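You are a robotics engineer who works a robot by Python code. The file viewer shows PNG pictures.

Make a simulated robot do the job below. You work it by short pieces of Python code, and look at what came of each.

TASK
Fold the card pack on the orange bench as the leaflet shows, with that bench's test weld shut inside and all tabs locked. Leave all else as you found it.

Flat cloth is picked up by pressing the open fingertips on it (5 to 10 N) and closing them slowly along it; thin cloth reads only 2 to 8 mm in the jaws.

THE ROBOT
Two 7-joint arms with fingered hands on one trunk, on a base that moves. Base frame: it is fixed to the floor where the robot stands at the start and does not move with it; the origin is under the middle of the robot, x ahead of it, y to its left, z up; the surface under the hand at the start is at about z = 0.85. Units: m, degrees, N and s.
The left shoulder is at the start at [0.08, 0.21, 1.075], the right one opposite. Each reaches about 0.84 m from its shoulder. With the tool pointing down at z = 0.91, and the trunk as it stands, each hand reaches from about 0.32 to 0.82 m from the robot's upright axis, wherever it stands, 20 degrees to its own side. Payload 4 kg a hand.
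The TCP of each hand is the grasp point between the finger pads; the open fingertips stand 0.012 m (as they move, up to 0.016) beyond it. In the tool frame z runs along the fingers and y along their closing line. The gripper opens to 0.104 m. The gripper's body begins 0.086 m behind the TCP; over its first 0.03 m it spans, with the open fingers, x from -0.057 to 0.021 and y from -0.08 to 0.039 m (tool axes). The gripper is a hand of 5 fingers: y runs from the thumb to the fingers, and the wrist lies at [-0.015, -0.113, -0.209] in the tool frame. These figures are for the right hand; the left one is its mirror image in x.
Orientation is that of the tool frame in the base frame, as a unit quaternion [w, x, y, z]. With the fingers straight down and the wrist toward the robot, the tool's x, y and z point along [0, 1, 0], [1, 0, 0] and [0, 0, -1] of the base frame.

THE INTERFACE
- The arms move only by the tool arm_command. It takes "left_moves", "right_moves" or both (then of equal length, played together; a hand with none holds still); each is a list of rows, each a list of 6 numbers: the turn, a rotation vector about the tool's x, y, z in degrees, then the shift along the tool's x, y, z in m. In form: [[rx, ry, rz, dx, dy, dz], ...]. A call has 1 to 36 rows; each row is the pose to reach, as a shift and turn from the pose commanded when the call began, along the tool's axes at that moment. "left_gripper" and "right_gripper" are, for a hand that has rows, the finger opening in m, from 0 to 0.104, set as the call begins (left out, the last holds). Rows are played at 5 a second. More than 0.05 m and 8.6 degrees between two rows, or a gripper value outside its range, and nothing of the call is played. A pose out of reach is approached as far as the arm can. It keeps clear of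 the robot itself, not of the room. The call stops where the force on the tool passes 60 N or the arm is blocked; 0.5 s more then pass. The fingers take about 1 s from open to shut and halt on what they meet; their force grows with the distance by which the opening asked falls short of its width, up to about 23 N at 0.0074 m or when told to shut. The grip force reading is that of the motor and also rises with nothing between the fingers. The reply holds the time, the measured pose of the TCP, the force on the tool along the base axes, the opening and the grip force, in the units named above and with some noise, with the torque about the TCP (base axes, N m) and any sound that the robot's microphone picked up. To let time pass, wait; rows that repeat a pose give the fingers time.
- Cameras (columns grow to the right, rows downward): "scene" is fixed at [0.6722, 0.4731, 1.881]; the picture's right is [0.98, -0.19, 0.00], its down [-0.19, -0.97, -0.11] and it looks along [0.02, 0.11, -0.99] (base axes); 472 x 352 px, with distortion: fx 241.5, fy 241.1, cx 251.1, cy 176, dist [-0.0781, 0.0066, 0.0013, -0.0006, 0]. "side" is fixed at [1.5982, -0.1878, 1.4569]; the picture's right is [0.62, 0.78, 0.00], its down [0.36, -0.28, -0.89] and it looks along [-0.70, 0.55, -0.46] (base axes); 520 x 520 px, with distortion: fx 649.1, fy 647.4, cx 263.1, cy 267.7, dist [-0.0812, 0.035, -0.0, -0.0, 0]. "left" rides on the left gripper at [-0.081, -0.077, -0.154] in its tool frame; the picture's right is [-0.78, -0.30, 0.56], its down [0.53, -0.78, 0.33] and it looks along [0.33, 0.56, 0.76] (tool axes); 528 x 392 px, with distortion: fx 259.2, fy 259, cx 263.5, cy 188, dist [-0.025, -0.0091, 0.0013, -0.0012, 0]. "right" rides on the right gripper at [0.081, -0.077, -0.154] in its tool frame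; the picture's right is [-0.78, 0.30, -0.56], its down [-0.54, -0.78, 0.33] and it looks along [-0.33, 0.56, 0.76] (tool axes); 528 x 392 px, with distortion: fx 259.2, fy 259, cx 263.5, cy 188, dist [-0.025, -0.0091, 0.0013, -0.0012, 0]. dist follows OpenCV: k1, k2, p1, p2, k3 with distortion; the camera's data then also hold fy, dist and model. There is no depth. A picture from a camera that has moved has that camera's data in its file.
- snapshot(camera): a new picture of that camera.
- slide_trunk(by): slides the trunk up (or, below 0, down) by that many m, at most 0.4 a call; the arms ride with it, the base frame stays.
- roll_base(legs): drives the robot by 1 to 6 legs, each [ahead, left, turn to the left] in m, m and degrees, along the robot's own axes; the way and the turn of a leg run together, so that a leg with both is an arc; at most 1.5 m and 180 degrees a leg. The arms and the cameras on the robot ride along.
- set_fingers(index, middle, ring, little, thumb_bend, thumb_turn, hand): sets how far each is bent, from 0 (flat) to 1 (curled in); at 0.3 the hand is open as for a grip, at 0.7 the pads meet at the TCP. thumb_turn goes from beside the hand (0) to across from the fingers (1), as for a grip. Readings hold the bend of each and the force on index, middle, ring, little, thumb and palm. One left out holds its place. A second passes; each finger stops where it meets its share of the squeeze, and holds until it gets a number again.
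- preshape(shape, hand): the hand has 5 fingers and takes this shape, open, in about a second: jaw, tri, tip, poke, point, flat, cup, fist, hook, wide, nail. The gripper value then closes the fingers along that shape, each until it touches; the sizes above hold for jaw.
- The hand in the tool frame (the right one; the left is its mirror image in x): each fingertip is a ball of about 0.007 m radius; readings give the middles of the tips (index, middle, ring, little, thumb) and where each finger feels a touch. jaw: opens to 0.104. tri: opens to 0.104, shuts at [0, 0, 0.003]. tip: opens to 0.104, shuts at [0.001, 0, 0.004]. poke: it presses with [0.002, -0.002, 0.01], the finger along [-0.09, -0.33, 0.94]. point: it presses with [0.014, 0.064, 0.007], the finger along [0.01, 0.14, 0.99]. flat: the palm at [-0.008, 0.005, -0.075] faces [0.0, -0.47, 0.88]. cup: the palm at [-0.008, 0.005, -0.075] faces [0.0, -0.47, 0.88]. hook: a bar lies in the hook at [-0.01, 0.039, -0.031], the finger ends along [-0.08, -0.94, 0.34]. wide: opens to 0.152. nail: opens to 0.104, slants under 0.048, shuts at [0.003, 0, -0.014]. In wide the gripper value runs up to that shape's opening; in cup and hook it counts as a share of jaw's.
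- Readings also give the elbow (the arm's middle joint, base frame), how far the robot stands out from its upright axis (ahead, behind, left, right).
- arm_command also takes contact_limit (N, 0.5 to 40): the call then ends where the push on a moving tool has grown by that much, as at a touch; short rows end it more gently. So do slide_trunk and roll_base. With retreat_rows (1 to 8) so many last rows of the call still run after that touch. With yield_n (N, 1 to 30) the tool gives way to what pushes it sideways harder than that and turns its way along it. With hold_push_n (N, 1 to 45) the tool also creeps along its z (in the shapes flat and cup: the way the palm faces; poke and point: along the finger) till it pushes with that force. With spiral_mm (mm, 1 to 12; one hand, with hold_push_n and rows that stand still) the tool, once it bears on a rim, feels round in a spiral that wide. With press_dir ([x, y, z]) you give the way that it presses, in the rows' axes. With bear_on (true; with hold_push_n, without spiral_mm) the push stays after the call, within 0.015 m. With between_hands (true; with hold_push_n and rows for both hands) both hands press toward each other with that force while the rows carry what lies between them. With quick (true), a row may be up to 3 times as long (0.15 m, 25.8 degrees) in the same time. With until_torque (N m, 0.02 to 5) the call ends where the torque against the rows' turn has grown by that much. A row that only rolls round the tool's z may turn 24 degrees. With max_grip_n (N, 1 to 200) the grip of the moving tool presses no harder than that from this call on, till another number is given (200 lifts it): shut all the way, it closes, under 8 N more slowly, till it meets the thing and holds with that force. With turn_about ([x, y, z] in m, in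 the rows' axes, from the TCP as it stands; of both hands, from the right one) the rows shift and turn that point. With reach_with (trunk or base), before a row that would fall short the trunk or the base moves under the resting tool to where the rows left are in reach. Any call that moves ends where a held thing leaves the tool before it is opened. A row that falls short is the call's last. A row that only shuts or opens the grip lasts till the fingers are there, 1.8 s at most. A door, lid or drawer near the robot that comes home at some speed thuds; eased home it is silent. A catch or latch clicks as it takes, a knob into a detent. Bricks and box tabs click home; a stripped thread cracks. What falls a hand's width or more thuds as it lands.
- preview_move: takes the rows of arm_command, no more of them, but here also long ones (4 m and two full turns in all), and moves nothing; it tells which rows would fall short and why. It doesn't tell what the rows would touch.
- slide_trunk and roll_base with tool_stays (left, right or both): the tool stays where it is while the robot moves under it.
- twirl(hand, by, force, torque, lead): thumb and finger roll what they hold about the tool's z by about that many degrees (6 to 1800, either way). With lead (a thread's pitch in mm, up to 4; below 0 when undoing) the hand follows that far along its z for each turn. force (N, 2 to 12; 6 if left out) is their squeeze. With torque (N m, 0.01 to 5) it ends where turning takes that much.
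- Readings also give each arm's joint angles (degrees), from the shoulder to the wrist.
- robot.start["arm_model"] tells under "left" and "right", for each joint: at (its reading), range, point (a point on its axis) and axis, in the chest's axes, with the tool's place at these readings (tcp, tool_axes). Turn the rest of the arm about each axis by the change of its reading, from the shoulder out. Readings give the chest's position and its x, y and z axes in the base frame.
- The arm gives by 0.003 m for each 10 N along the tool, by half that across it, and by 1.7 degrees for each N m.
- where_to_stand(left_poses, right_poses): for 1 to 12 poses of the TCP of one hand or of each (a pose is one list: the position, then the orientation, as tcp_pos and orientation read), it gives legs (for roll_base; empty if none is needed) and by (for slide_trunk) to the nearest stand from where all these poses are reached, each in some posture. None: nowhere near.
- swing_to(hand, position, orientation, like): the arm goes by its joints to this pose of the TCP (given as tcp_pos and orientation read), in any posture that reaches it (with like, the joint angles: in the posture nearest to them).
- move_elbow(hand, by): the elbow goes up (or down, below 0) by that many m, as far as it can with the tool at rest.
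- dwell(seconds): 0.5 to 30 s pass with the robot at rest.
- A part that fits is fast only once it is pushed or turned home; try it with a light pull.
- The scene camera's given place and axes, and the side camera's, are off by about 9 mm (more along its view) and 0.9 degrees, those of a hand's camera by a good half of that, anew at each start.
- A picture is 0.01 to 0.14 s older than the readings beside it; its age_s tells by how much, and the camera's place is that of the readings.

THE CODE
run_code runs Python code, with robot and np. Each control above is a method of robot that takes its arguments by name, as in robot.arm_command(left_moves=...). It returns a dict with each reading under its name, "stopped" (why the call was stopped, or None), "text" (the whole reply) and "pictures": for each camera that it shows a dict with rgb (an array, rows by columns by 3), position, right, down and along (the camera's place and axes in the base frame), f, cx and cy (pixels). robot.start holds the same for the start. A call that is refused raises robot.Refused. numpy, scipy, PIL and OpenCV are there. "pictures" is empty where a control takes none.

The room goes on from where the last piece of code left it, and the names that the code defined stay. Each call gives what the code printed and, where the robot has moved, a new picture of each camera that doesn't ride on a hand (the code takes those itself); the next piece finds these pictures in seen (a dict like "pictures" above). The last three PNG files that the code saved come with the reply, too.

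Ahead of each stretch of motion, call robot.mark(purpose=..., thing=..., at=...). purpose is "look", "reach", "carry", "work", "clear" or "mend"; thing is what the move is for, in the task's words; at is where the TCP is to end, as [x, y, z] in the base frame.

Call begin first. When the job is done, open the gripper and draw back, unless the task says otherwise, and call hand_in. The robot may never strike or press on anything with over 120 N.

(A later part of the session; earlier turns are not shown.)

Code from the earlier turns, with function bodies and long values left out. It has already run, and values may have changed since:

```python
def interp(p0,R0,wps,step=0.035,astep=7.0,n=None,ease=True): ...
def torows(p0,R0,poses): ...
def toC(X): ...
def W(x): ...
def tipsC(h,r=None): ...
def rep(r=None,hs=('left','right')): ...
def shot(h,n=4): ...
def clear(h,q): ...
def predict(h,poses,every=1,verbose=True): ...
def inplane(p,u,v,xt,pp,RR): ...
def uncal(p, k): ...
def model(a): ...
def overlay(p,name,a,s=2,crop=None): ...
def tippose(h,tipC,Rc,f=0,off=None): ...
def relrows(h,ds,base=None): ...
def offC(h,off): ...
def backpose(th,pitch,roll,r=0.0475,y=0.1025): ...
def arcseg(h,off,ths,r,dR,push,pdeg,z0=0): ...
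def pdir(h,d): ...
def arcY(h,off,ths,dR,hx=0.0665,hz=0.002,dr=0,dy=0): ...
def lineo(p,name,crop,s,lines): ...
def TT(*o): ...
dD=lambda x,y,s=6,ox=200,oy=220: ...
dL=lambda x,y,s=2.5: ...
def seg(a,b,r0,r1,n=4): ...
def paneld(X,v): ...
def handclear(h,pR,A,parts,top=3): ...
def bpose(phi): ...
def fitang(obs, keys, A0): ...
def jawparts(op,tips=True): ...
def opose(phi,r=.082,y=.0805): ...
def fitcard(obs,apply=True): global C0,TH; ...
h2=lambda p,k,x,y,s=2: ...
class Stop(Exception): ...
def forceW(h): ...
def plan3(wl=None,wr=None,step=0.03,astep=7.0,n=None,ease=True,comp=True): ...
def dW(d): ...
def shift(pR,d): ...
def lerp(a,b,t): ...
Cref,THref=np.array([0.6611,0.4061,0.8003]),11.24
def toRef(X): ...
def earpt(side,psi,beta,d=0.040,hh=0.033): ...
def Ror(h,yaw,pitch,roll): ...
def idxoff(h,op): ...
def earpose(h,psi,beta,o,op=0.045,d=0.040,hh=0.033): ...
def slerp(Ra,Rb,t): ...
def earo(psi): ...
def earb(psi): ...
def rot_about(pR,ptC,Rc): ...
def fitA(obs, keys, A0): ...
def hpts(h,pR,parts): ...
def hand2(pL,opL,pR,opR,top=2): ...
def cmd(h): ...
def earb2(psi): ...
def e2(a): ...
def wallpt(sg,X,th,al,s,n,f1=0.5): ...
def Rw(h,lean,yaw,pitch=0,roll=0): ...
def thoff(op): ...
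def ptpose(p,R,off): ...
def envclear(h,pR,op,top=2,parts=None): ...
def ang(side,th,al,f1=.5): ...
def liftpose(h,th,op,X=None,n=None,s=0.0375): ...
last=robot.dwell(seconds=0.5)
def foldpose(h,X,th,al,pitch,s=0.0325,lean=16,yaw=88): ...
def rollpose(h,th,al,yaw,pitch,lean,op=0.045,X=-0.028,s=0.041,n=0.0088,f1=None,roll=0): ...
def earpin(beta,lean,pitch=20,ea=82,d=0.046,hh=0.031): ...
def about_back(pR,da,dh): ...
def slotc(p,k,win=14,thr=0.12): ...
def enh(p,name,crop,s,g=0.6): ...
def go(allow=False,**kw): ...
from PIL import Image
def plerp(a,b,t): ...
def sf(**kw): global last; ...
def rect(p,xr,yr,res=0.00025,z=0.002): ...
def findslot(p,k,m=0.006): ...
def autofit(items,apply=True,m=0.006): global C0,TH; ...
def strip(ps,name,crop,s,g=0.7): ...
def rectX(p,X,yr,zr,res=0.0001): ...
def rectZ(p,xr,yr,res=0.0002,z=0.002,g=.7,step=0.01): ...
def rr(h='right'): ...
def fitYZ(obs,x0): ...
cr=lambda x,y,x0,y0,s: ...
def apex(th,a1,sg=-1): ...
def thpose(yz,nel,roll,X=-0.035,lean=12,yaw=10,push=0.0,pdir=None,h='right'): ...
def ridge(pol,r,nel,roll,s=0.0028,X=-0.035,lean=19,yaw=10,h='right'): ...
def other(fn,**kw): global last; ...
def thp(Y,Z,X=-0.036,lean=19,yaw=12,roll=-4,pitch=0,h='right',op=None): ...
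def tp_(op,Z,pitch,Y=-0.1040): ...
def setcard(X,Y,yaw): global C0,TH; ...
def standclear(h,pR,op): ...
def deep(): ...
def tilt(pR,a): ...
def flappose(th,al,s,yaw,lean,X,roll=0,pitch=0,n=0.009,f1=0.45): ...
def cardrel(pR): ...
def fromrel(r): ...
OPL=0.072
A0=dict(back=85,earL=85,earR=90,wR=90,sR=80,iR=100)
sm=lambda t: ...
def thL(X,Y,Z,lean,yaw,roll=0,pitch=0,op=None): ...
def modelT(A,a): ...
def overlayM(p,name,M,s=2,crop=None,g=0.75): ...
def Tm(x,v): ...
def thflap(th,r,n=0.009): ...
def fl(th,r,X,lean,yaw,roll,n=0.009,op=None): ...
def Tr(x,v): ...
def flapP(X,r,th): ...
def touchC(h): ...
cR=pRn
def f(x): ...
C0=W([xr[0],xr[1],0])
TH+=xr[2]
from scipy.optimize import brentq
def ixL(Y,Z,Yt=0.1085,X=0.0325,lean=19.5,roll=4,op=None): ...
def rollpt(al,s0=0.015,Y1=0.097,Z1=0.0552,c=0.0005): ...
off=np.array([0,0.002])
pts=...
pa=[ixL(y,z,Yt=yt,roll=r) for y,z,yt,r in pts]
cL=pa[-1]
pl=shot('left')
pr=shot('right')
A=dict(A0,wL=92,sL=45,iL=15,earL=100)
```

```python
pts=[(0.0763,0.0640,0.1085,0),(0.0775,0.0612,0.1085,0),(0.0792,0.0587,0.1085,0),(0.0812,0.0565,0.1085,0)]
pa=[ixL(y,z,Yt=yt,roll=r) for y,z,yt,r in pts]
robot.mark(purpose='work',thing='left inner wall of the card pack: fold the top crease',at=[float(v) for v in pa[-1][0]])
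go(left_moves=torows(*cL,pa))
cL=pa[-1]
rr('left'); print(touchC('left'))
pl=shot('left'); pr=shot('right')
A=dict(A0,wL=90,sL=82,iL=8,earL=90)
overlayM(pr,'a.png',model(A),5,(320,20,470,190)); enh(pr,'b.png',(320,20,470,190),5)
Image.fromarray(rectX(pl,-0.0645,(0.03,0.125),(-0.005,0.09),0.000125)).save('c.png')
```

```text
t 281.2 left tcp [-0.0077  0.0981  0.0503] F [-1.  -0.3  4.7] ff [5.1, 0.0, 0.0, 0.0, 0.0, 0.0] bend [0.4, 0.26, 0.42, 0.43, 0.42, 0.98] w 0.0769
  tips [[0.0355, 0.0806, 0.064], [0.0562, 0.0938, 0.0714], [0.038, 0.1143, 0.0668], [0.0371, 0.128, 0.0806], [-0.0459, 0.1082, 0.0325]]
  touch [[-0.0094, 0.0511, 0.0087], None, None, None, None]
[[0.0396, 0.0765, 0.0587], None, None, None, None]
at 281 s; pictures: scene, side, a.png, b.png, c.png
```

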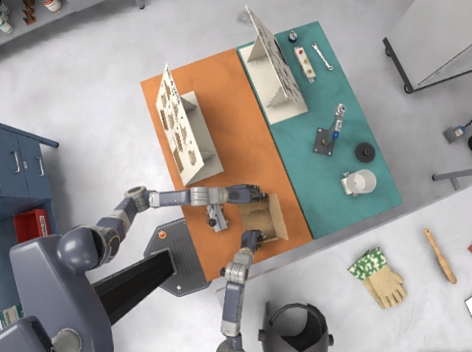

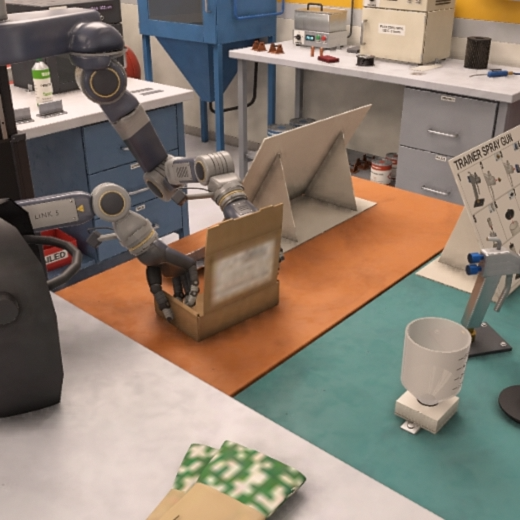

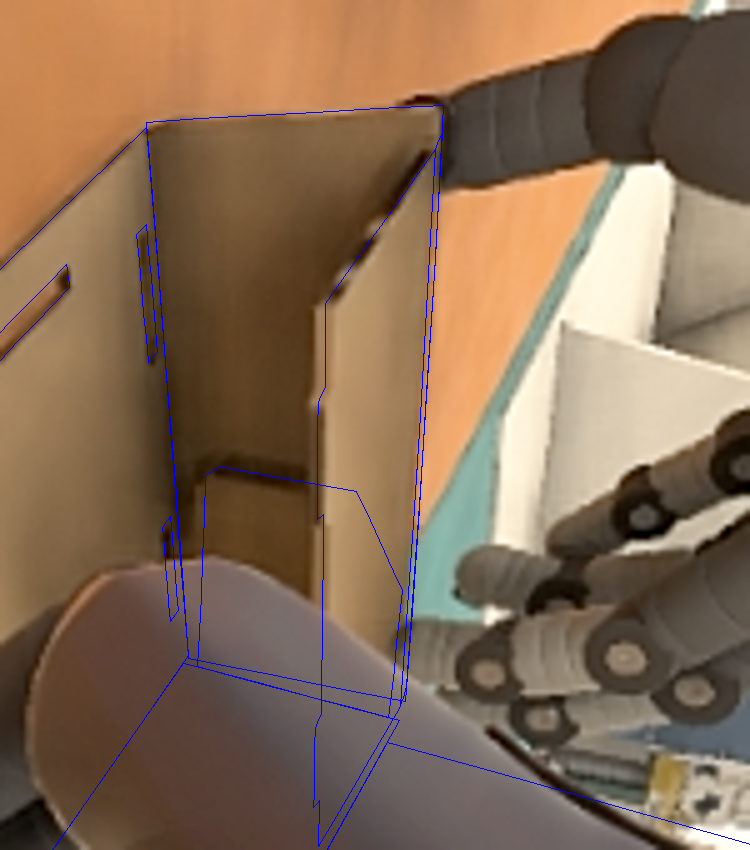

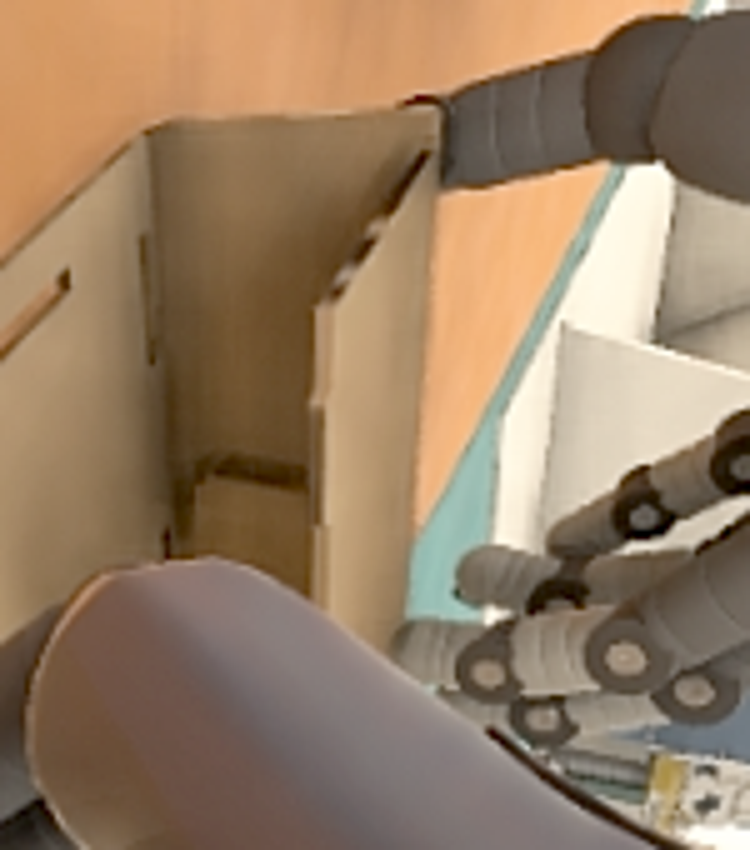

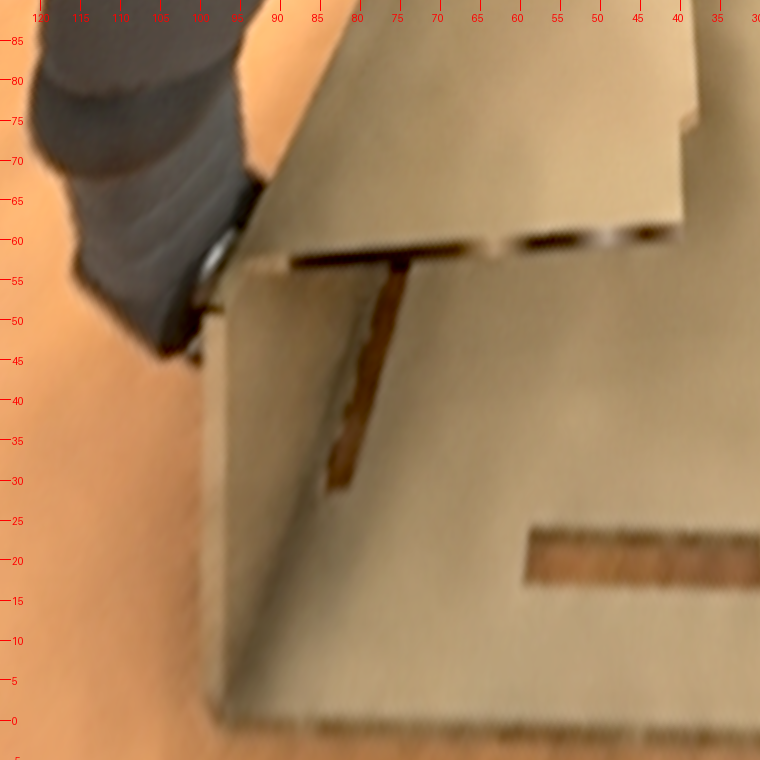

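```python
pts=[(0.0814,0.0543,0.1080,0),(0.0817,0.0520,0.1078,0),(0.0821,0.0497,0.1075,0),(0.0826,0.0475,0.1075,0),(0.0830,0.0457,0.1075,0)]
pa=[ixL(y,z,Yt=yt,roll=r) for y,z,yt,r in pts]
robot.mark(purpose='work',thing='left inner wall of the card pack: fold the top crease',at=[float(v) for v in pa[-1][0]])
go(left_moves=torows(*cL,pa))
cL=pa[-1]
rr('left'); print(touchC('left'))
pl=shot('left'); pr=shot('right')
A=dict(A0,wL=90,sL=118,iL=6,earL=90)
overlayM(pl,'a.png',model(A),2); enh(pr,'b.png',(320,20,470,190),5)
Image.fromarray(rectX(pl,-0.0645,(0.03,0.125),(-0.005,0.09),0.000125)).save('c.png')
```

```text
t 282.5 left tcp [-0.008   0.0979  0.0437] F [-6.5  0.2 12.5] ff [12.0, 0.0, 0.0, 0.0, 0.2, 0.0] bend [0.38, 0.26, 0.42, 0.43, 0.42, 0.98] w 0.0789
  tips [[0.035, 0.08, 0.0587], [0.0557, 0.0956, 0.0656], [0.037, 0.1155, 0.0606], [0.0355, 0.1293, 0.0743], [-0.0462, 0.1067, 0.0253]]
  touch [[-0.0057, 0.0513, 0.0075], None, None, None, None]
[[0.0403, 0.0812, 0.0544], None, None, None, None]
at 282 s; pictures: scene, side, a.png, b.png, c.png
```

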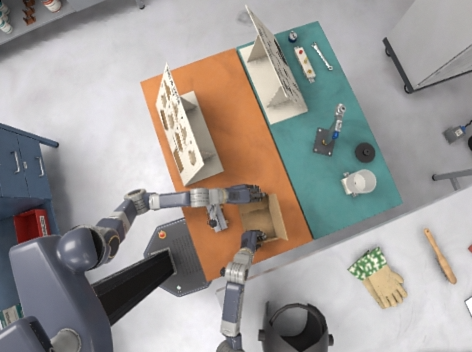

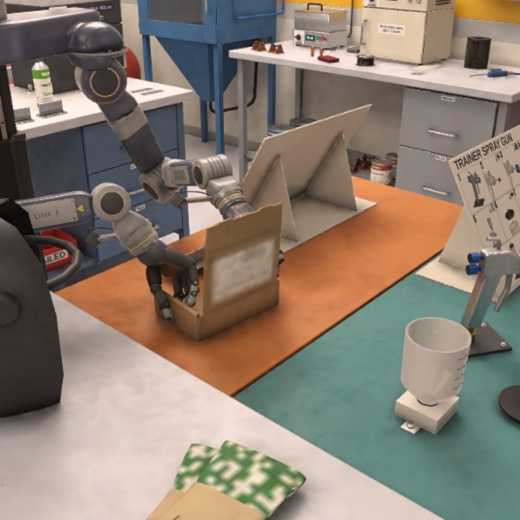

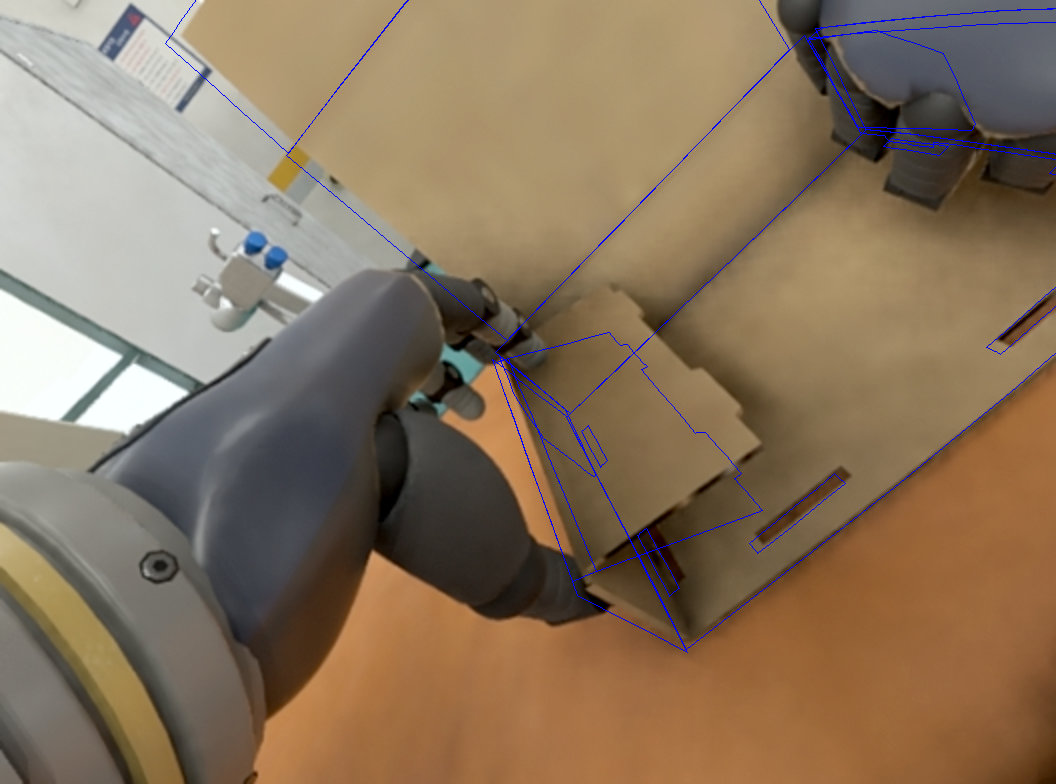

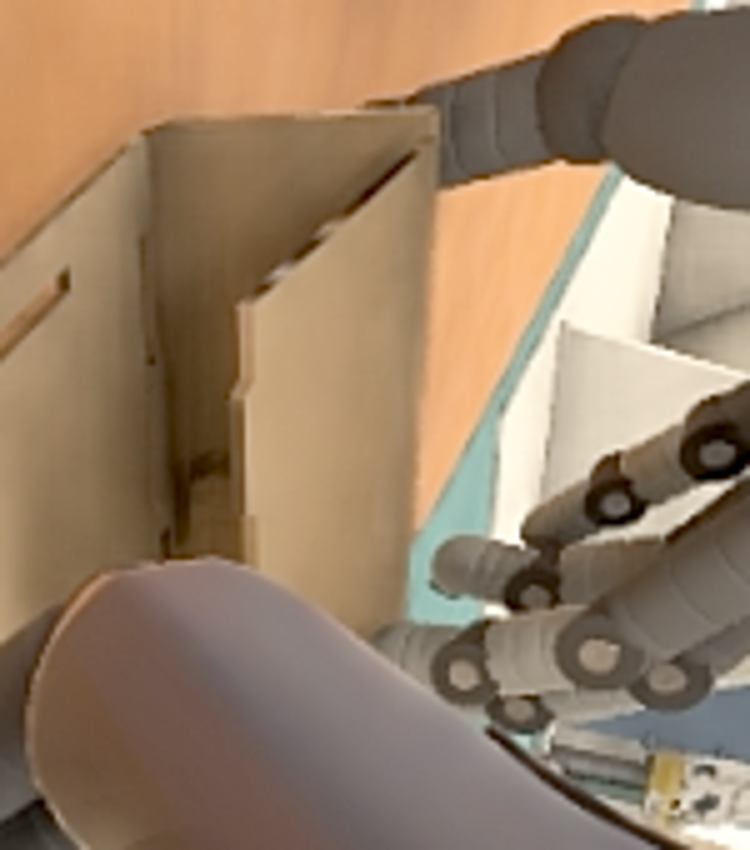

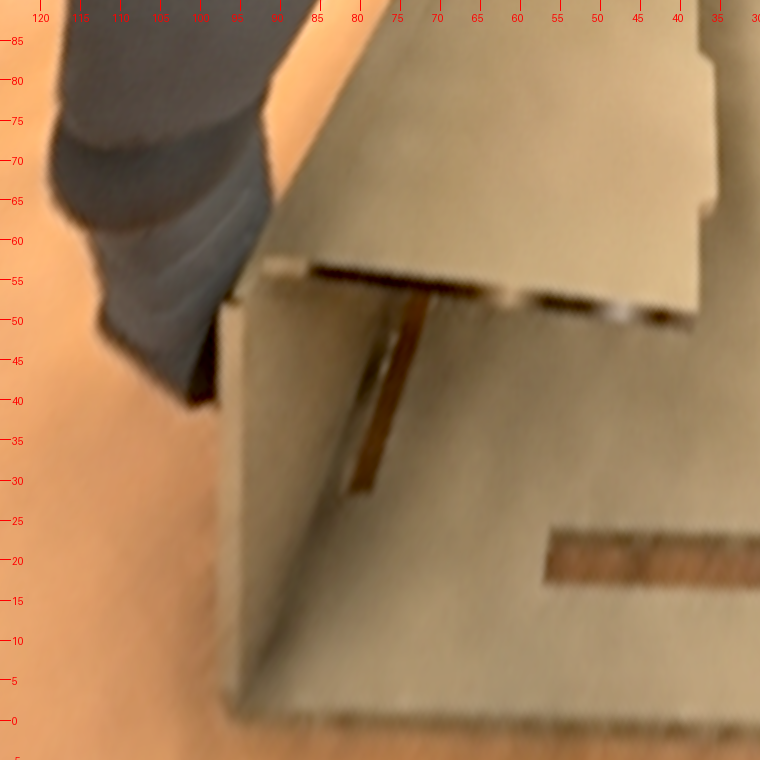

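```python
autofit([(pl,['FL','FR']),(pr,['FL','FR'])],False,0.005)
print('ref',toRef(C0),TH-THref)
for lean in (5,15,25):
  for yaw in (45,60,75,88):
    o=[]
    for roll in (8,0,-8,-16):
        p=thL(-0.03,0.107,0.04,lean,yaw,roll,0,0.048)
        qs=predict('left',interp(*cL,[p]),verbose=False); c=clear('left',qs[-1])[0]
        o.append('%s %.3f q6 %.0f'%(c[1][:2],c[0],qs[-1][5]))
    print(lean,yaw,o)
```

```text
FL [ 0.9 -3.1] score 0.28
FR [-0.1 -2.9] score 0.22
FL [0.9 0.9] score 0.21
FR [-0.4  0.1] score 0.26
moved [ 0.0003 -0.0019 -0.7142] res mm [-0.   1.9 -0.1  1.6 -0.  -2.1  0.1 -1.4]
ref [0.0276 0.0111 0.    ] -6.566798182015889
5 45 ['fo -0.016 q6 -64', 'fo 0.006 q6 -65', 'fo 0.026 q6 -66', 'fo 0.041 q6 -69']
5 60 ['fo -0.027 q6 -70', 'fo -0.006 q6 -69', 'fo 0.013 q6 -70', 'fo 0.030 q6 -71']
5 75 ['fo -0.032 q6 -77', 'fo -0.014 q6 -75', 'fo 0.005 q6 -75', 'fo 0.022 q6 -76']
5 88 ['fo -0.034 q6 -84', 'fo -0.016 q6 -82', 'fo 0.002 q6 -81', 'fo 0.018 q6 -81']
15 45 ['fo -0.011 q6 -57', 'fo 0.015 q6 -56', 'fo 0.037 q6 -58', 'fo 0.054 q6 -61']
15 60 ['fo -0.022 q6 -63', 'fo 0.001 q6 -61', 'fo 0.023 q6 -61', 'fo 0.041 q6 -63']
15 75 ['fo -0.030 q6 -70', 'fo -0.008 q6 -67', 'fo 0.014 q6 -66', 'fo 0.032 q6 -67']
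15 88 ['fo -0.032 q6 -76', 'fo -0.011 q6 -74', 'fo 0.009 q6 -72', 'fo 0.026 q6 -72']
25 45 ['wr -0.013 q6 -49', 'wr 0.016 q6 -46', 'fo 0.047 q6 -48', 'fo 0.067 q6 -52']
25 60 ['fo -0.019 q6 -55', 'wr 0.007 q6 -52', 'fo 0.033 q6 -51', 'fo 0.054 q6 -54']
25 75 ['fo -0.026 q6 -63', 'fo -0.000 q6 -59', 'fo 0.024 q6 -57', 'fo 0.043 q6 -58']
25 88 ['fo -0.029 q6 -69', 'fo -0.004 q6 -65', 'fo 0.019 q6 -63', 'fo 0.037 q6 -63']
at 282 s; pictures: none, as the robot has not moved
```

```python
def ixL2(Y,Z,Yt,Xt,lean,roll,op):
    def g(yaw):
        R=Rw('left',lean,yaw,0,roll); return Y+(R@(thoff(op)-idxoff('left',op)))[1]-Yt
    yaw=brentq(g,-20,84) if g(84)>0 else 84
    R=Rw('left',lean,yaw,0,roll); d=R@(thoff(op)-idxoff('left',op))
    return ptpose([Xt-d[0],Y,Z],R,idxoff('left',op)),yaw
def onwall(al,s,Yr=0.0905,Zr=0.0555):
    a=np.radians(al); return np.array([Yr,Zr])+s*np.array([-np.sin(a),np.cos(a)])+0.0082*np.array([np.cos(a),np.sin(a)])
plan=[(80,0.011,0.072,19.5,0,-0.047),(80,0.026,0.072,21,-1,-0.046),(80,0.042,0.058,27,-4,-0.037),(100,0.040,0.058,24,-8,-0.037),(122,0.037,0.058,22,-12,-0.037),(142,0.035,0.038,22,-12,-0.025),(160,0.033,0.022,22,-12,-0.016),(180,0.031,0.009,22,-12,-0.016)]
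prev=cL;path=[]
for al,s_,op,lean,roll,Xt in plan:
    b=onwall(al,s_); p,yaw=ixL2(*b,0.1065,Xt,lean,roll,op); path+=interp(*prev,[p]); prev=p
    q=predict('left',path,verbose=False)[-1]
    A=dict(A0,wL=90,sL=min(al,90),iL=al-min(al,90),earL=90)
    print(al,op,'yaw %.0f'%yaw,'idx',toC(p[0]+p[1]@idxoff('left',op)).round(3),'th',toC(p[0]+p[1]@thoff(op)).round(3),clear('left',q)[0],q[5].round(0),handclear('left',p,A,jawparts(op),4),hand2(p,op,cR,0.006,1))
```

```text
80 0.072 yaw 13 idx [0.032 0.081 0.065] th [-0.047  0.106  0.039] (np.float64(0.056), 'wrist', 'stand') -53.0 [(-0.001, 'idx_tip', 'iL'), (-0.0, 'th', 'wL'), (0.003, 'mid_tip', 'sL'), (0.014, 'ring_tip', 'sL')] [(0.099, 'palm', 'little_up')]
80 0.072 yaw 24 idx [0.027 0.066 0.068] th [-0.046  0.107  0.042] (np.float64(0.049), 'wrist', 'stand') -51.0 [(-0.001, 'idx_tip', 'iL'), (-0.0, 'th', 'wL'), (0.004, 'mid_tip', 'iL'), (0.013, 'ring_tip', 'sL')] [(0.085, 'idx_up', 'little_up')]
80 0.058 yaw 45 idx [0.007 0.051 0.071] th [-0.037  0.106  0.054] (np.float64(0.038), 'wrist', 'stand') -47.0 [(-0.001, 'idx_tip', 'iL'), (0.0, 'th', 'wL'), (0.007, 'mid_tip', 'iL'), (0.015, 'idx_up', 'iL')] [(0.056, 'idx_up', 'little_up')]
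100 0.058 yaw 47 idx [0.008 0.05  0.057] th [-0.037  0.106  0.046] (np.float64(0.05), 'fore', 'stand') -51.0 [(0.0, 'idx_tip', 'iL'), (0.0, 'th', 'wL'), (0.005, 'mid_tip', 'iL'), (0.013, 'ring_tip', 'iL')] [(0.051, 'idx_up', 'little_up')]
122 0.058 yaw 42 idx [0.014 0.055 0.043] th [-0.037  0.106  0.035] (np.float64(0.062), 'fore', 'stand') -53.0 [(-0.002, 'th', 'wL'), (-0.0, 'mid_tip', 'iL'), (0.001, 'idx_tip', 'iL'), (0.002, 'ring_tip', 'iL')] [(0.052, 'idx_up', 'little_up')]
142 0.038 yaw 51 idx [0.005 0.062 0.033] th [-0.025  0.106  0.032] (np.float64(0.044), 'fore', 'stand') -53.0 [(-0.004, 'ring_tip', 'iL'), (-0.003, 'mid_tip', 'iL'), (0.0, 'th', 'wL'), (0.001, 'idx_tip', 'iL')] [(0.051, 'idx_up', 'little_up')]
160 0.022 yaw 65 idx [-0.003  0.072  0.027] th [-0.016  0.107  0.031] (np.float64(0.026), 'fore', 'stand') -55.0 [(-0.005, 'ring_tip', 'iL'), (-0.003, 'mid_tip', 'iL'), (0.0, 'little_tip', 'iL'), (0.001, 'idx_tip', 'iL')] [(0.051, 'idx_up', 'little_up')]
180 0.009 yaw 84 idx [-0.017  0.082  0.024] th [-0.016  0.106  0.031] (np.float64(0.011), 'fore', 'stand') -63.0 [(-0.001, 'mid_tip', 'iL'), (-0.001, 'ring_tip', 'iL'), (0.0, 'little_tip', 'sL'), (0.0, 'th', 'wL')] [(0.055, 'idx_up', 'little_up')]
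at 282 s; pictures: none, as the robot has not moved
```

```python
w1,_=ixL2(0.0805,0.0615,0.1075,-0.048,19.5,0,0.072)
w2,_=ixL2(0.0645,0.0665,0.1075,-0.046,21,-1,0.072)
pa=interp(*cL,[w1],n=3,ease=False)+interp(*w1,[w2],n=3,ease=False)
robot.mark(purpose='work',thing='left inner wall of the card pack: fold the second crease',at=[float(v) for v in pa[-1][0]])
go(left_moves=torows(*cL,pa)); cL=pa[-1]
rr('left')
OPL=0.058
w3,_=ixL2(0.0490,0.0695,0.1075,-0.037,26,-5,OPL)
w4,_=ixL2(0.0505,0.0665,0.1070,-0.037,25.5,-6,OPL)
pa=interp(*cL,[w3],n=4,ease=False)+[w4]
go(left_moves=torows(*cL,pa),left_gripper=OPL); cL=pa[-1]
rr('left'); print(touchC('left'))
pl=shot('left'); pr=shot('right')
A=dict(A0,wL=90,sL=78,iL=6,earL=90)
overlayM(pl,'a.png',model(A),2); enh(pr,'b.png',(320,20,470,190),5)
Image.fromarray(rectX(pl,-0.0645,(0.03,0.125),(-0.005,0.09),0.000125)).save('c.png')
```

```text
t 283.9 left tcp [-0.0094  0.0889  0.0569] F [ 0.9 -0.3  1.4] ff [1.1, 0.0, 0.0, 0.0, 0.0, 0.0] bend [0.38, 0.26, 0.42, 0.43, 0.42, 0.98] w 0.0787
  tips [[0.0291, 0.0616, 0.0695], [0.0524, 0.072, 0.0776], [0.038, 0.0956, 0.075], [0.0392, 0.1079, 0.09], [-0.045, 0.1069, 0.04]]
  touch [[-0.0122, 0.0533, 0.0086], None, None, None, None]
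t 285.5 left tcp [-0.0135  0.0804  0.064 ] F [ 0.4 -0.   0.8] ff [1.3, 0.0, 0.1, 0.0, 0.0, 0.0] bend [0.47, 0.48, 0.48, 0.49, 0.48, 1.0] w 0.0587
  tips [[0.009, 0.0504, 0.067], [0.0182, 0.0625, 0.073], [0.0276, 0.074, 0.0834], [0.0313, 0.0837, 0.0968], [-0.0377, 0.1093, 0.0523]]
  touch [[-0.0103, 0.0395, 0.0122], None, None, None, None]
[[0.0112, 0.0461, 0.0582], None, None, None, None]
at 286 s; pictures: scene, side, a.png, b.png, c.png
```

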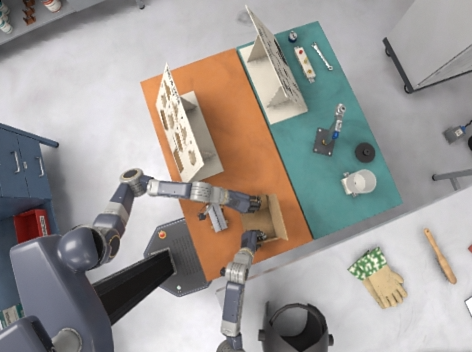

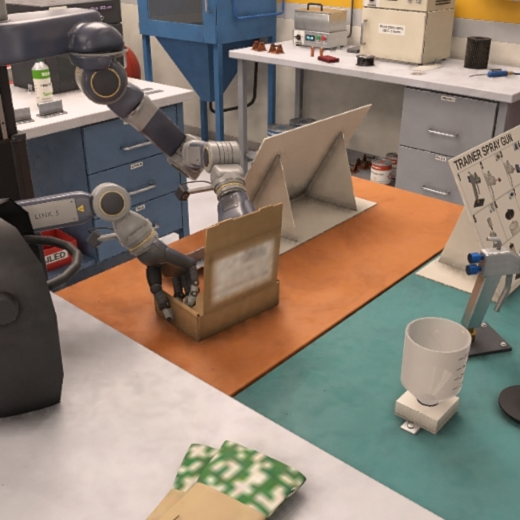

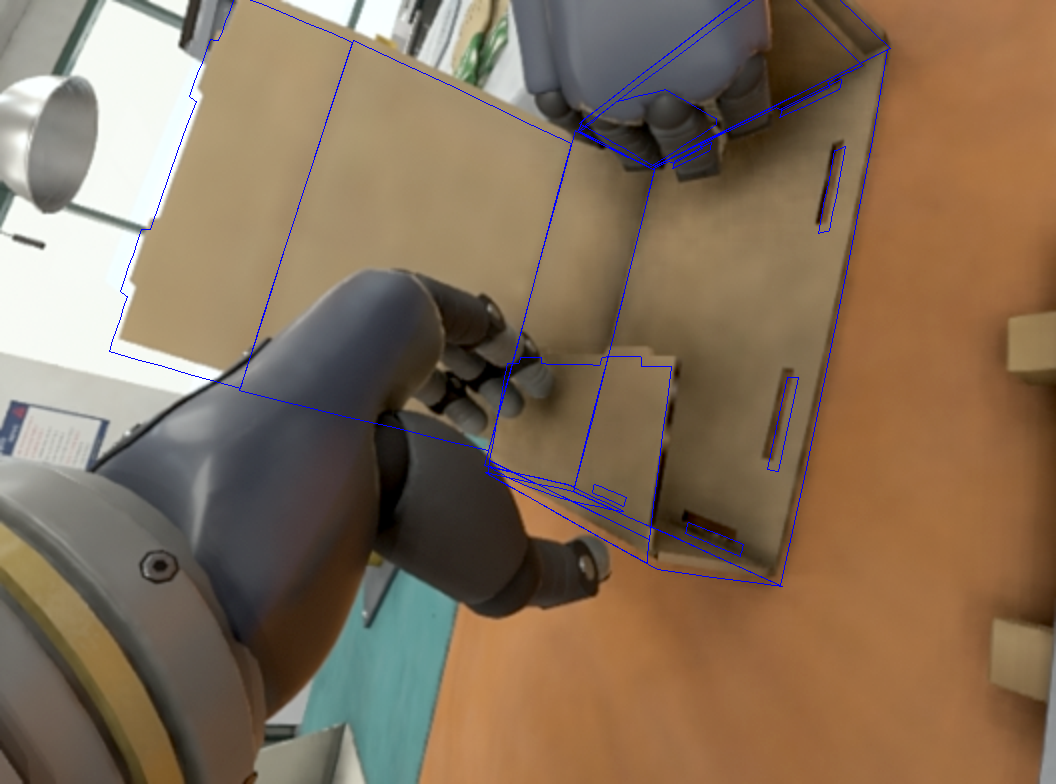

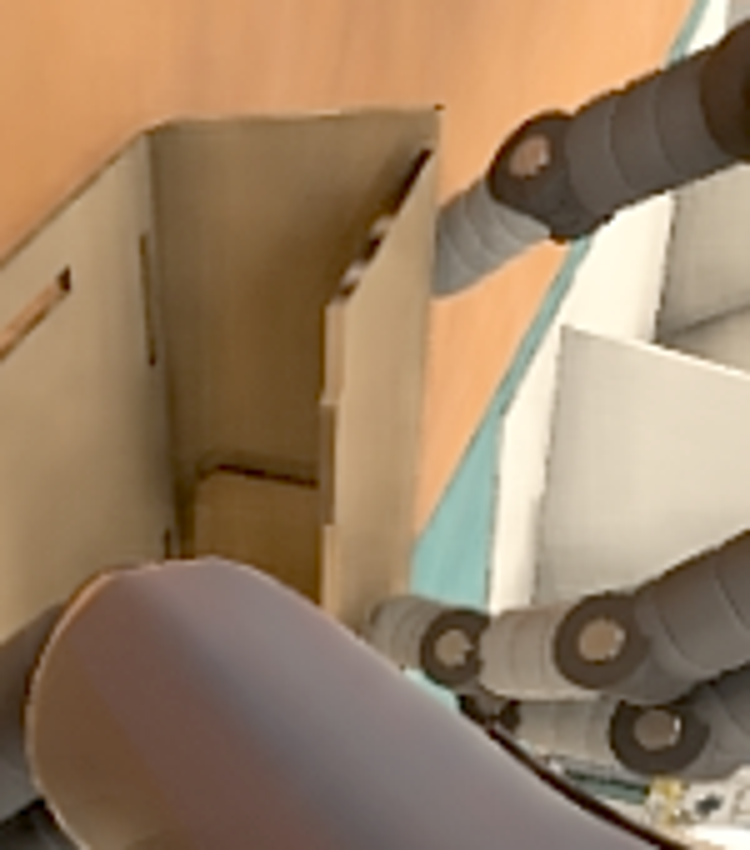

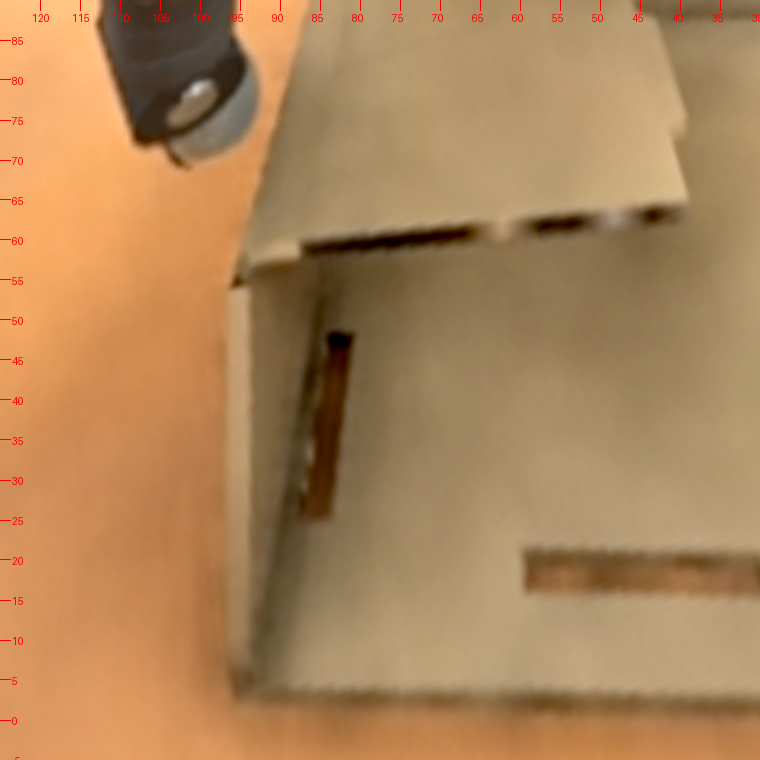

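```python
ps_=[]
for al,s_,lean,roll,dz in [(92,0.041,25,-7,-0.003),(102,0.040,24,-8,-0.004),(112,0.0385,23,-10,-0.004),(123,0.037,22,-12,-0.004)]:
    b=onwall(al,s_); p,yaw=ixL2(b[0]+(0.001 if al>110 else 0),b[1]+dz,0.1058,-0.037,lean,roll,OPL); ps_.append(p)
pa=interp(*cL,ps_,n=6,ease=False)
robot.mark(purpose='work',thing='left inner wall of the card pack: fold the second crease',at=[float(v) for v in pa[-1][0]])
go(left_moves=torows(*cL,pa),contact_limit=9,allow=True); cL=pa[-1]
print(last['stopped']); rr('left'); print(touchC('left'))
pl=shot('left'); pr=shot('right')
A=dict(A0,wL=90,sL=92,iL=30,earL=90)
overlayM(pl,'a.png',model(A),2); enh(pr,'b.png',(320,20,470,190),5)
Image.fromarray(rectX(pl,-0.0645,(0.03,0.125),(-0.005,0.09),0.000125)).save('c.png')
```

```text
None
t 287.4 left tcp [-0.0111  0.08    0.0426] F [-2.9 -1.8  7.6] ff [0.1, 6.3, 0.0, 0.0, 3.2, 0.0] bend [0.49, 0.46, 0.48, 0.48, 0.46, 1.0] w 0.0601
  tips [[0.0125, 0.0552, 0.0425], [0.0248, 0.0652, 0.05], [0.0314, 0.0788, 0.0601], [0.0343, 0.0883, 0.0738], [-0.0383, 0.1059, 0.0346]]
  touch [None, [0.0151, 0.0374, 0.0116], None, None, [-0.0048, -0.0406, -0.0227]]
[None, [0.0297, 0.0702, 0.0442], None, None, [-0.0529, 0.0973, 0.0545]]
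at 287 s; pictures: scene, side, a.png, b.png, c.png
```

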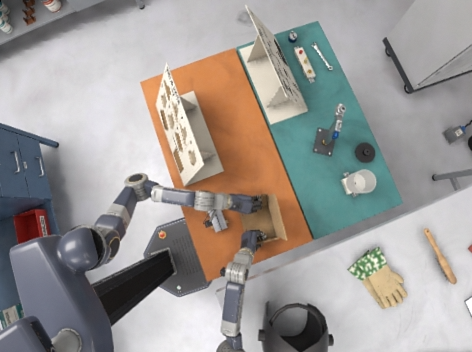

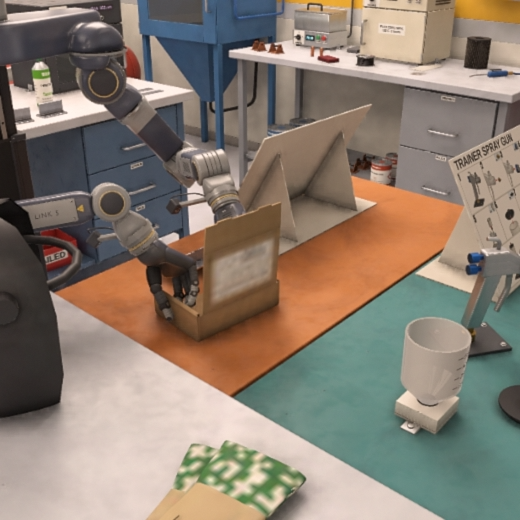

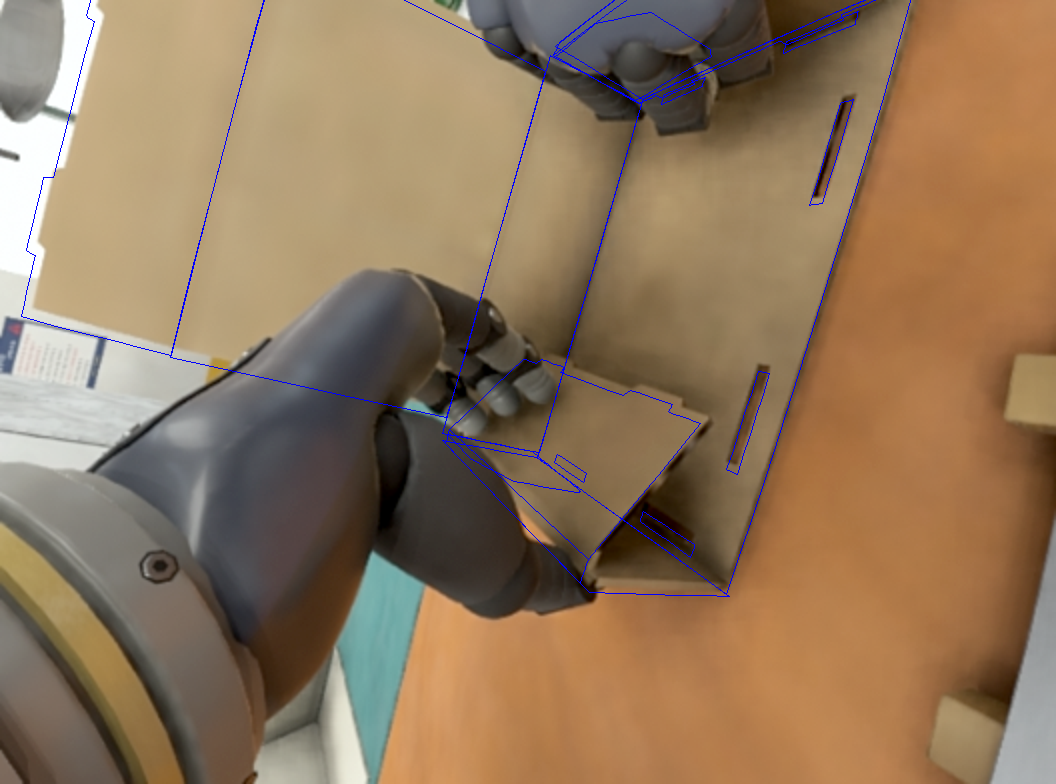

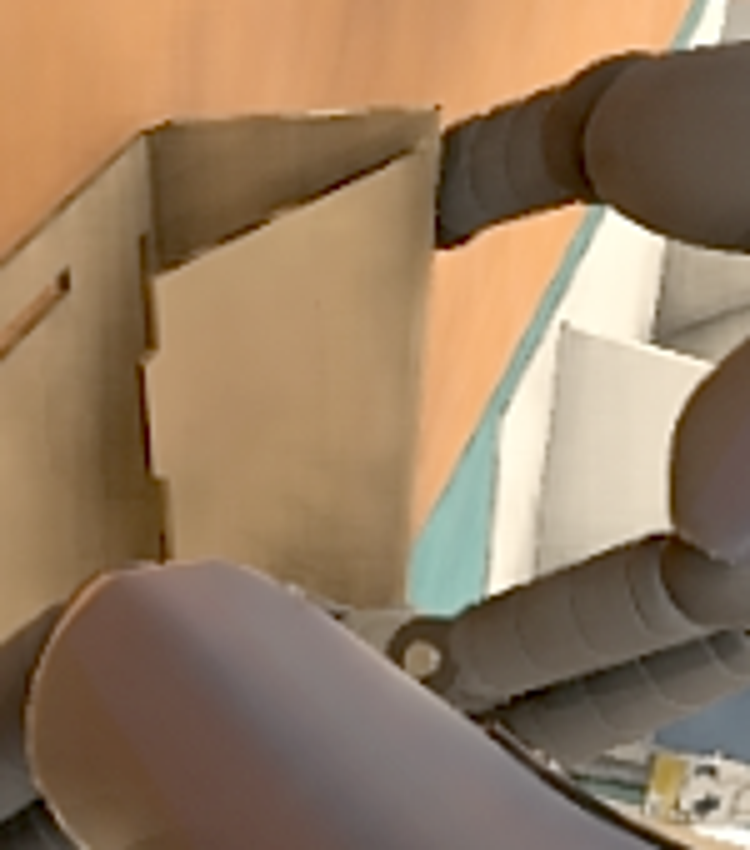

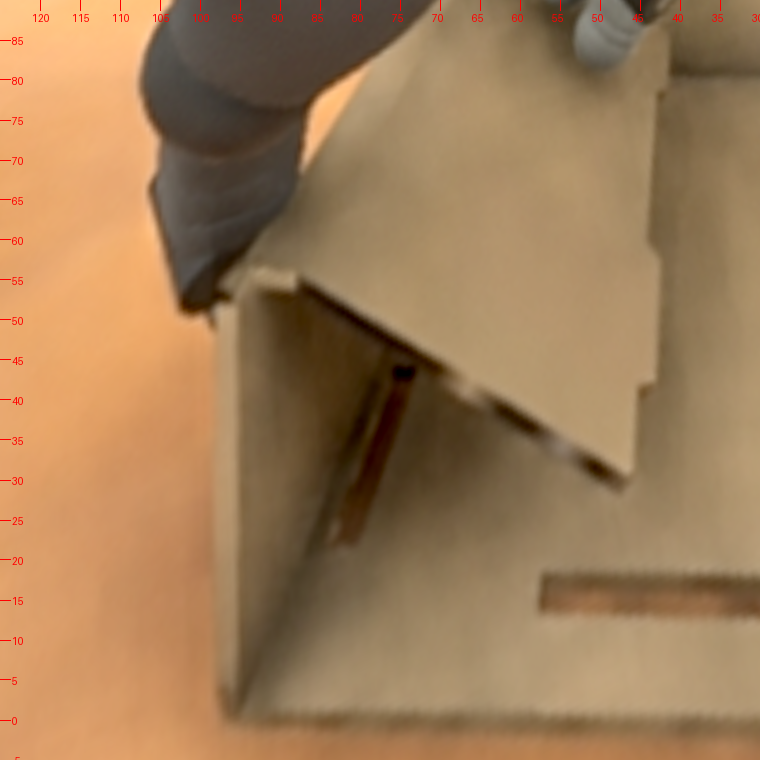

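```python
robot.mark(purpose='work',thing='left inner wall of the card pack: tabs to their slots',at=[float(v) for v in W([-0.012,0.092,0.03])])
for al,s_,op,lean,roll,Xt,dy in [(142,0.037,0.038,22,-12,-0.028,0.000),(160,0.035,0.022,22,-13,-0.020,0.000)]:
    b=onwall(al,s_); p,yaw=ixL2(b[0]+dy,b[1]-0.002,0.1060,Xt,lean,roll,op)
    pa=interp(*cL,[p],n=3,ease=False)
    go(left_moves=torows(*cL,pa),left_gripper=op,allow=True); cL=pa[-1]; OPL=op
    print(yaw,last['stopped']); rr('left'); print(touchC('left'))
    if last['stopped'] or np.linalg.norm(last['left_ft_force'])>16: break
pl=shot('left'); pr=shot('right')
A=dict(A0,wL=90,sL=98,iL=62,earL=90)
overlayM(pl,'a.png',model(A),2); enh(pr,'b.png',(320,20,470,190),5)
Image.fromarray(rectX(pl,-0.0645,(0.05,0.125),(-0.005,0.07),0.0001)).save('c.png')
```

```text
>> ['heard: click, click', 'stopped in row 3 (left hand): the held thing left the tool; the commanded pose is now the measured one']
53.03107022492476 stopped in row 3 (left hand): the held thing left the tool; the commanded pose is now the measured one
t 288.7 left tcp [-0.0119  0.0837  0.0385] F [ 0.9 -2.   2.1] ff [1.2, 1.4, 0.1, 0.0, 0.1, 0.1] bend [0.5, 0.47, 0.5, 0.52, 0.52, 1.0] w 0.0528
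  tips [[0.0068, 0.056, 0.0348], [0.0206, 0.0628, 0.0437], [0.0268, 0.0749, 0.0528], [0.0327, 0.0811, 0.0697], [-0.0313, 0.1087, 0.0323]]
  touch [[-0.0055, 0.0293, 0.0089], [0.0148, 0.0361, 0.0119], None, None, None]
[[0.0066, 0.0599, 0.0309], [0.0257, 0.0678, 0.0374], None, None, None]
at 292 s; pictures: scene, side, a.png, b.png, c.png
```

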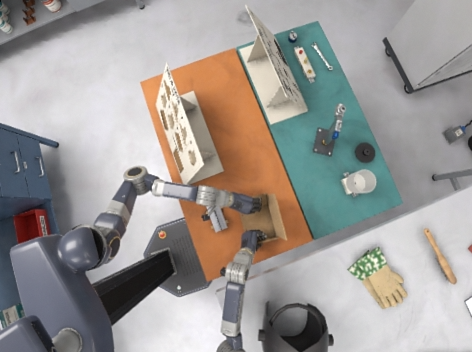

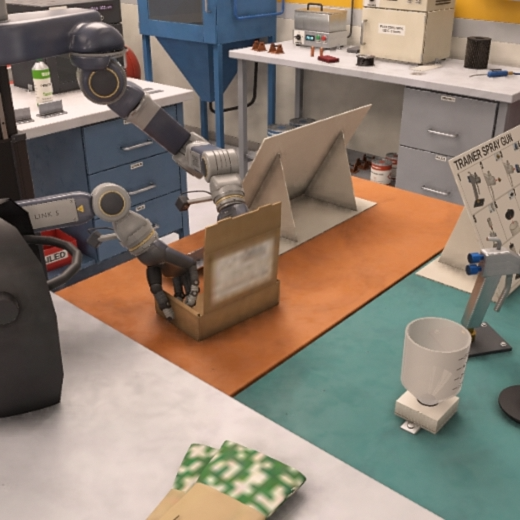

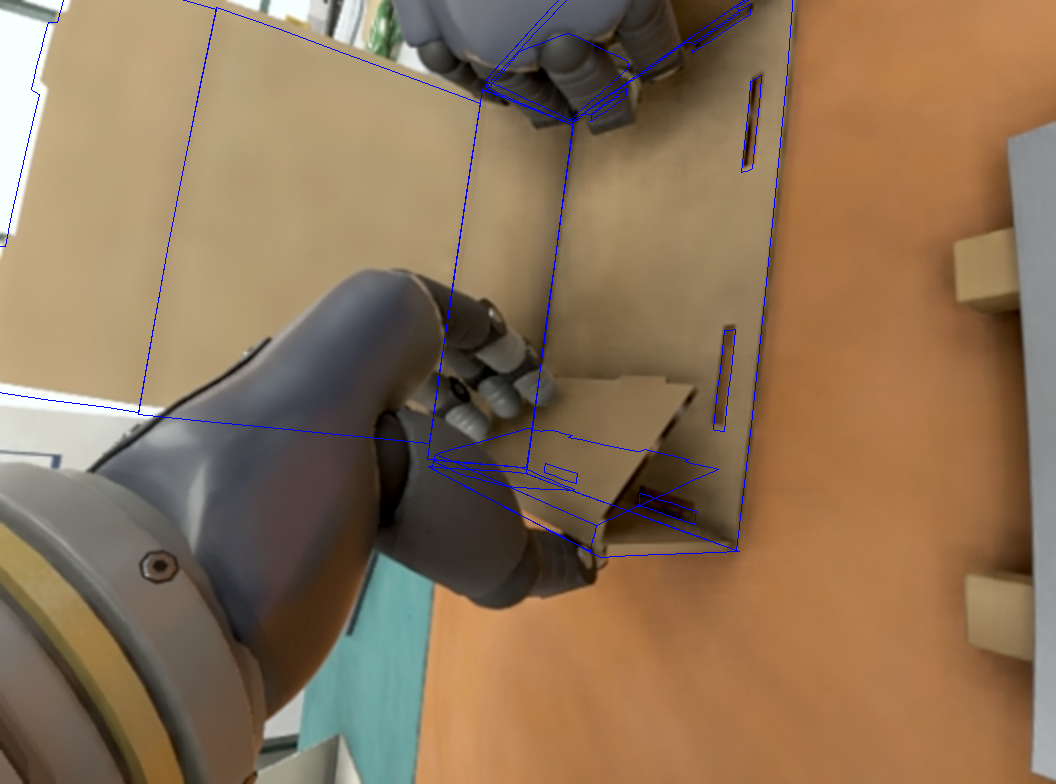

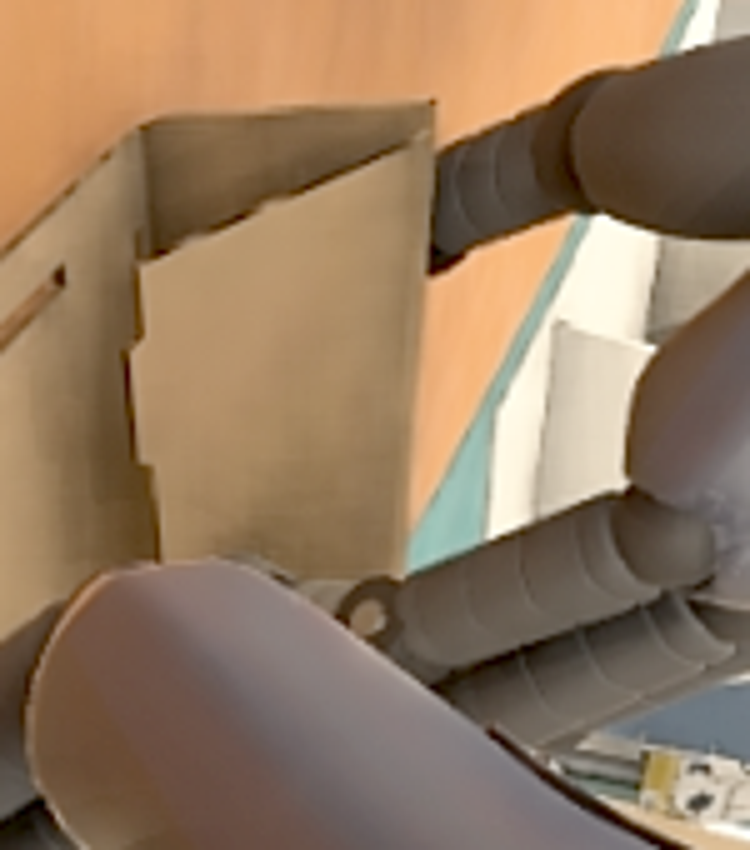

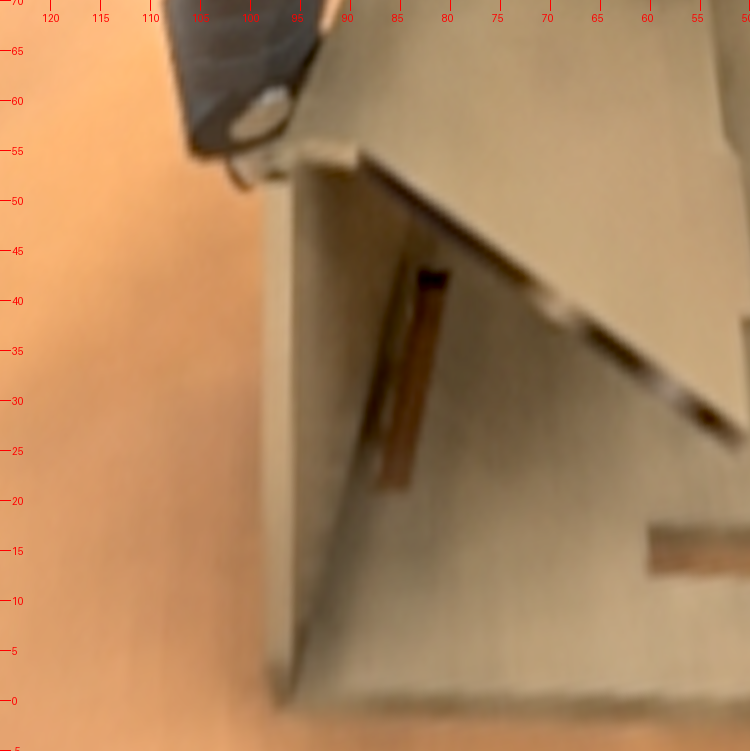

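```python
r=robot.snapshot(camera='right'); print([k for k in r.keys()][:12]); print(r['text'][:1500])
rr('right'); print(touchC('right')); print(toC(cR[0]))
pl=shot('left'); pr=shot('right')
enh(pr,'a.png',(190,150,350,320),5); enh(pl,'b.png',(240,0,420,110),5)
Image.fromarray(rectX(pr,-0.0645,(-0.125,-0.06),(-0.005,0.07),0.0001)).save('c.png')
```

```text
['stopped', 'text', 'taken', 'pictures']
taken
t 288.7 right tcp [-0.0131 -0.0914  0.0211] F [0.3 0.3 2.6] ff [12.0, 2.0, 0.1, 0.0, 14.6, 0.1] bend [0.7, 0.71, 0.72, 0.72, 0.63, 1.0] w 0.0038
  tips [[-0.016, -0.0886, 0.0126], [-0.0023, -0.0867, 0.0237], [0.0086, -0.0863, 0.0365], [0.0139, -0.0768, 0.0518], [-0.0109, -0.1058, 0.023]]
  touch [[0.0074, 0.0023, 0.0045], [-0.0093, -0.0016, 0.0047], None, None, [0.0004, -0.0107, 0.0023]]
[[-0.0167, -0.0919, 0.0129], [-0.0027, -0.0917, 0.0228], None, None, [-0.0114, -0.1021, 0.0225]]
[-0.0114 -0.0926  0.0184]
at 295 s; pictures: a.png, b.png, c.png
```

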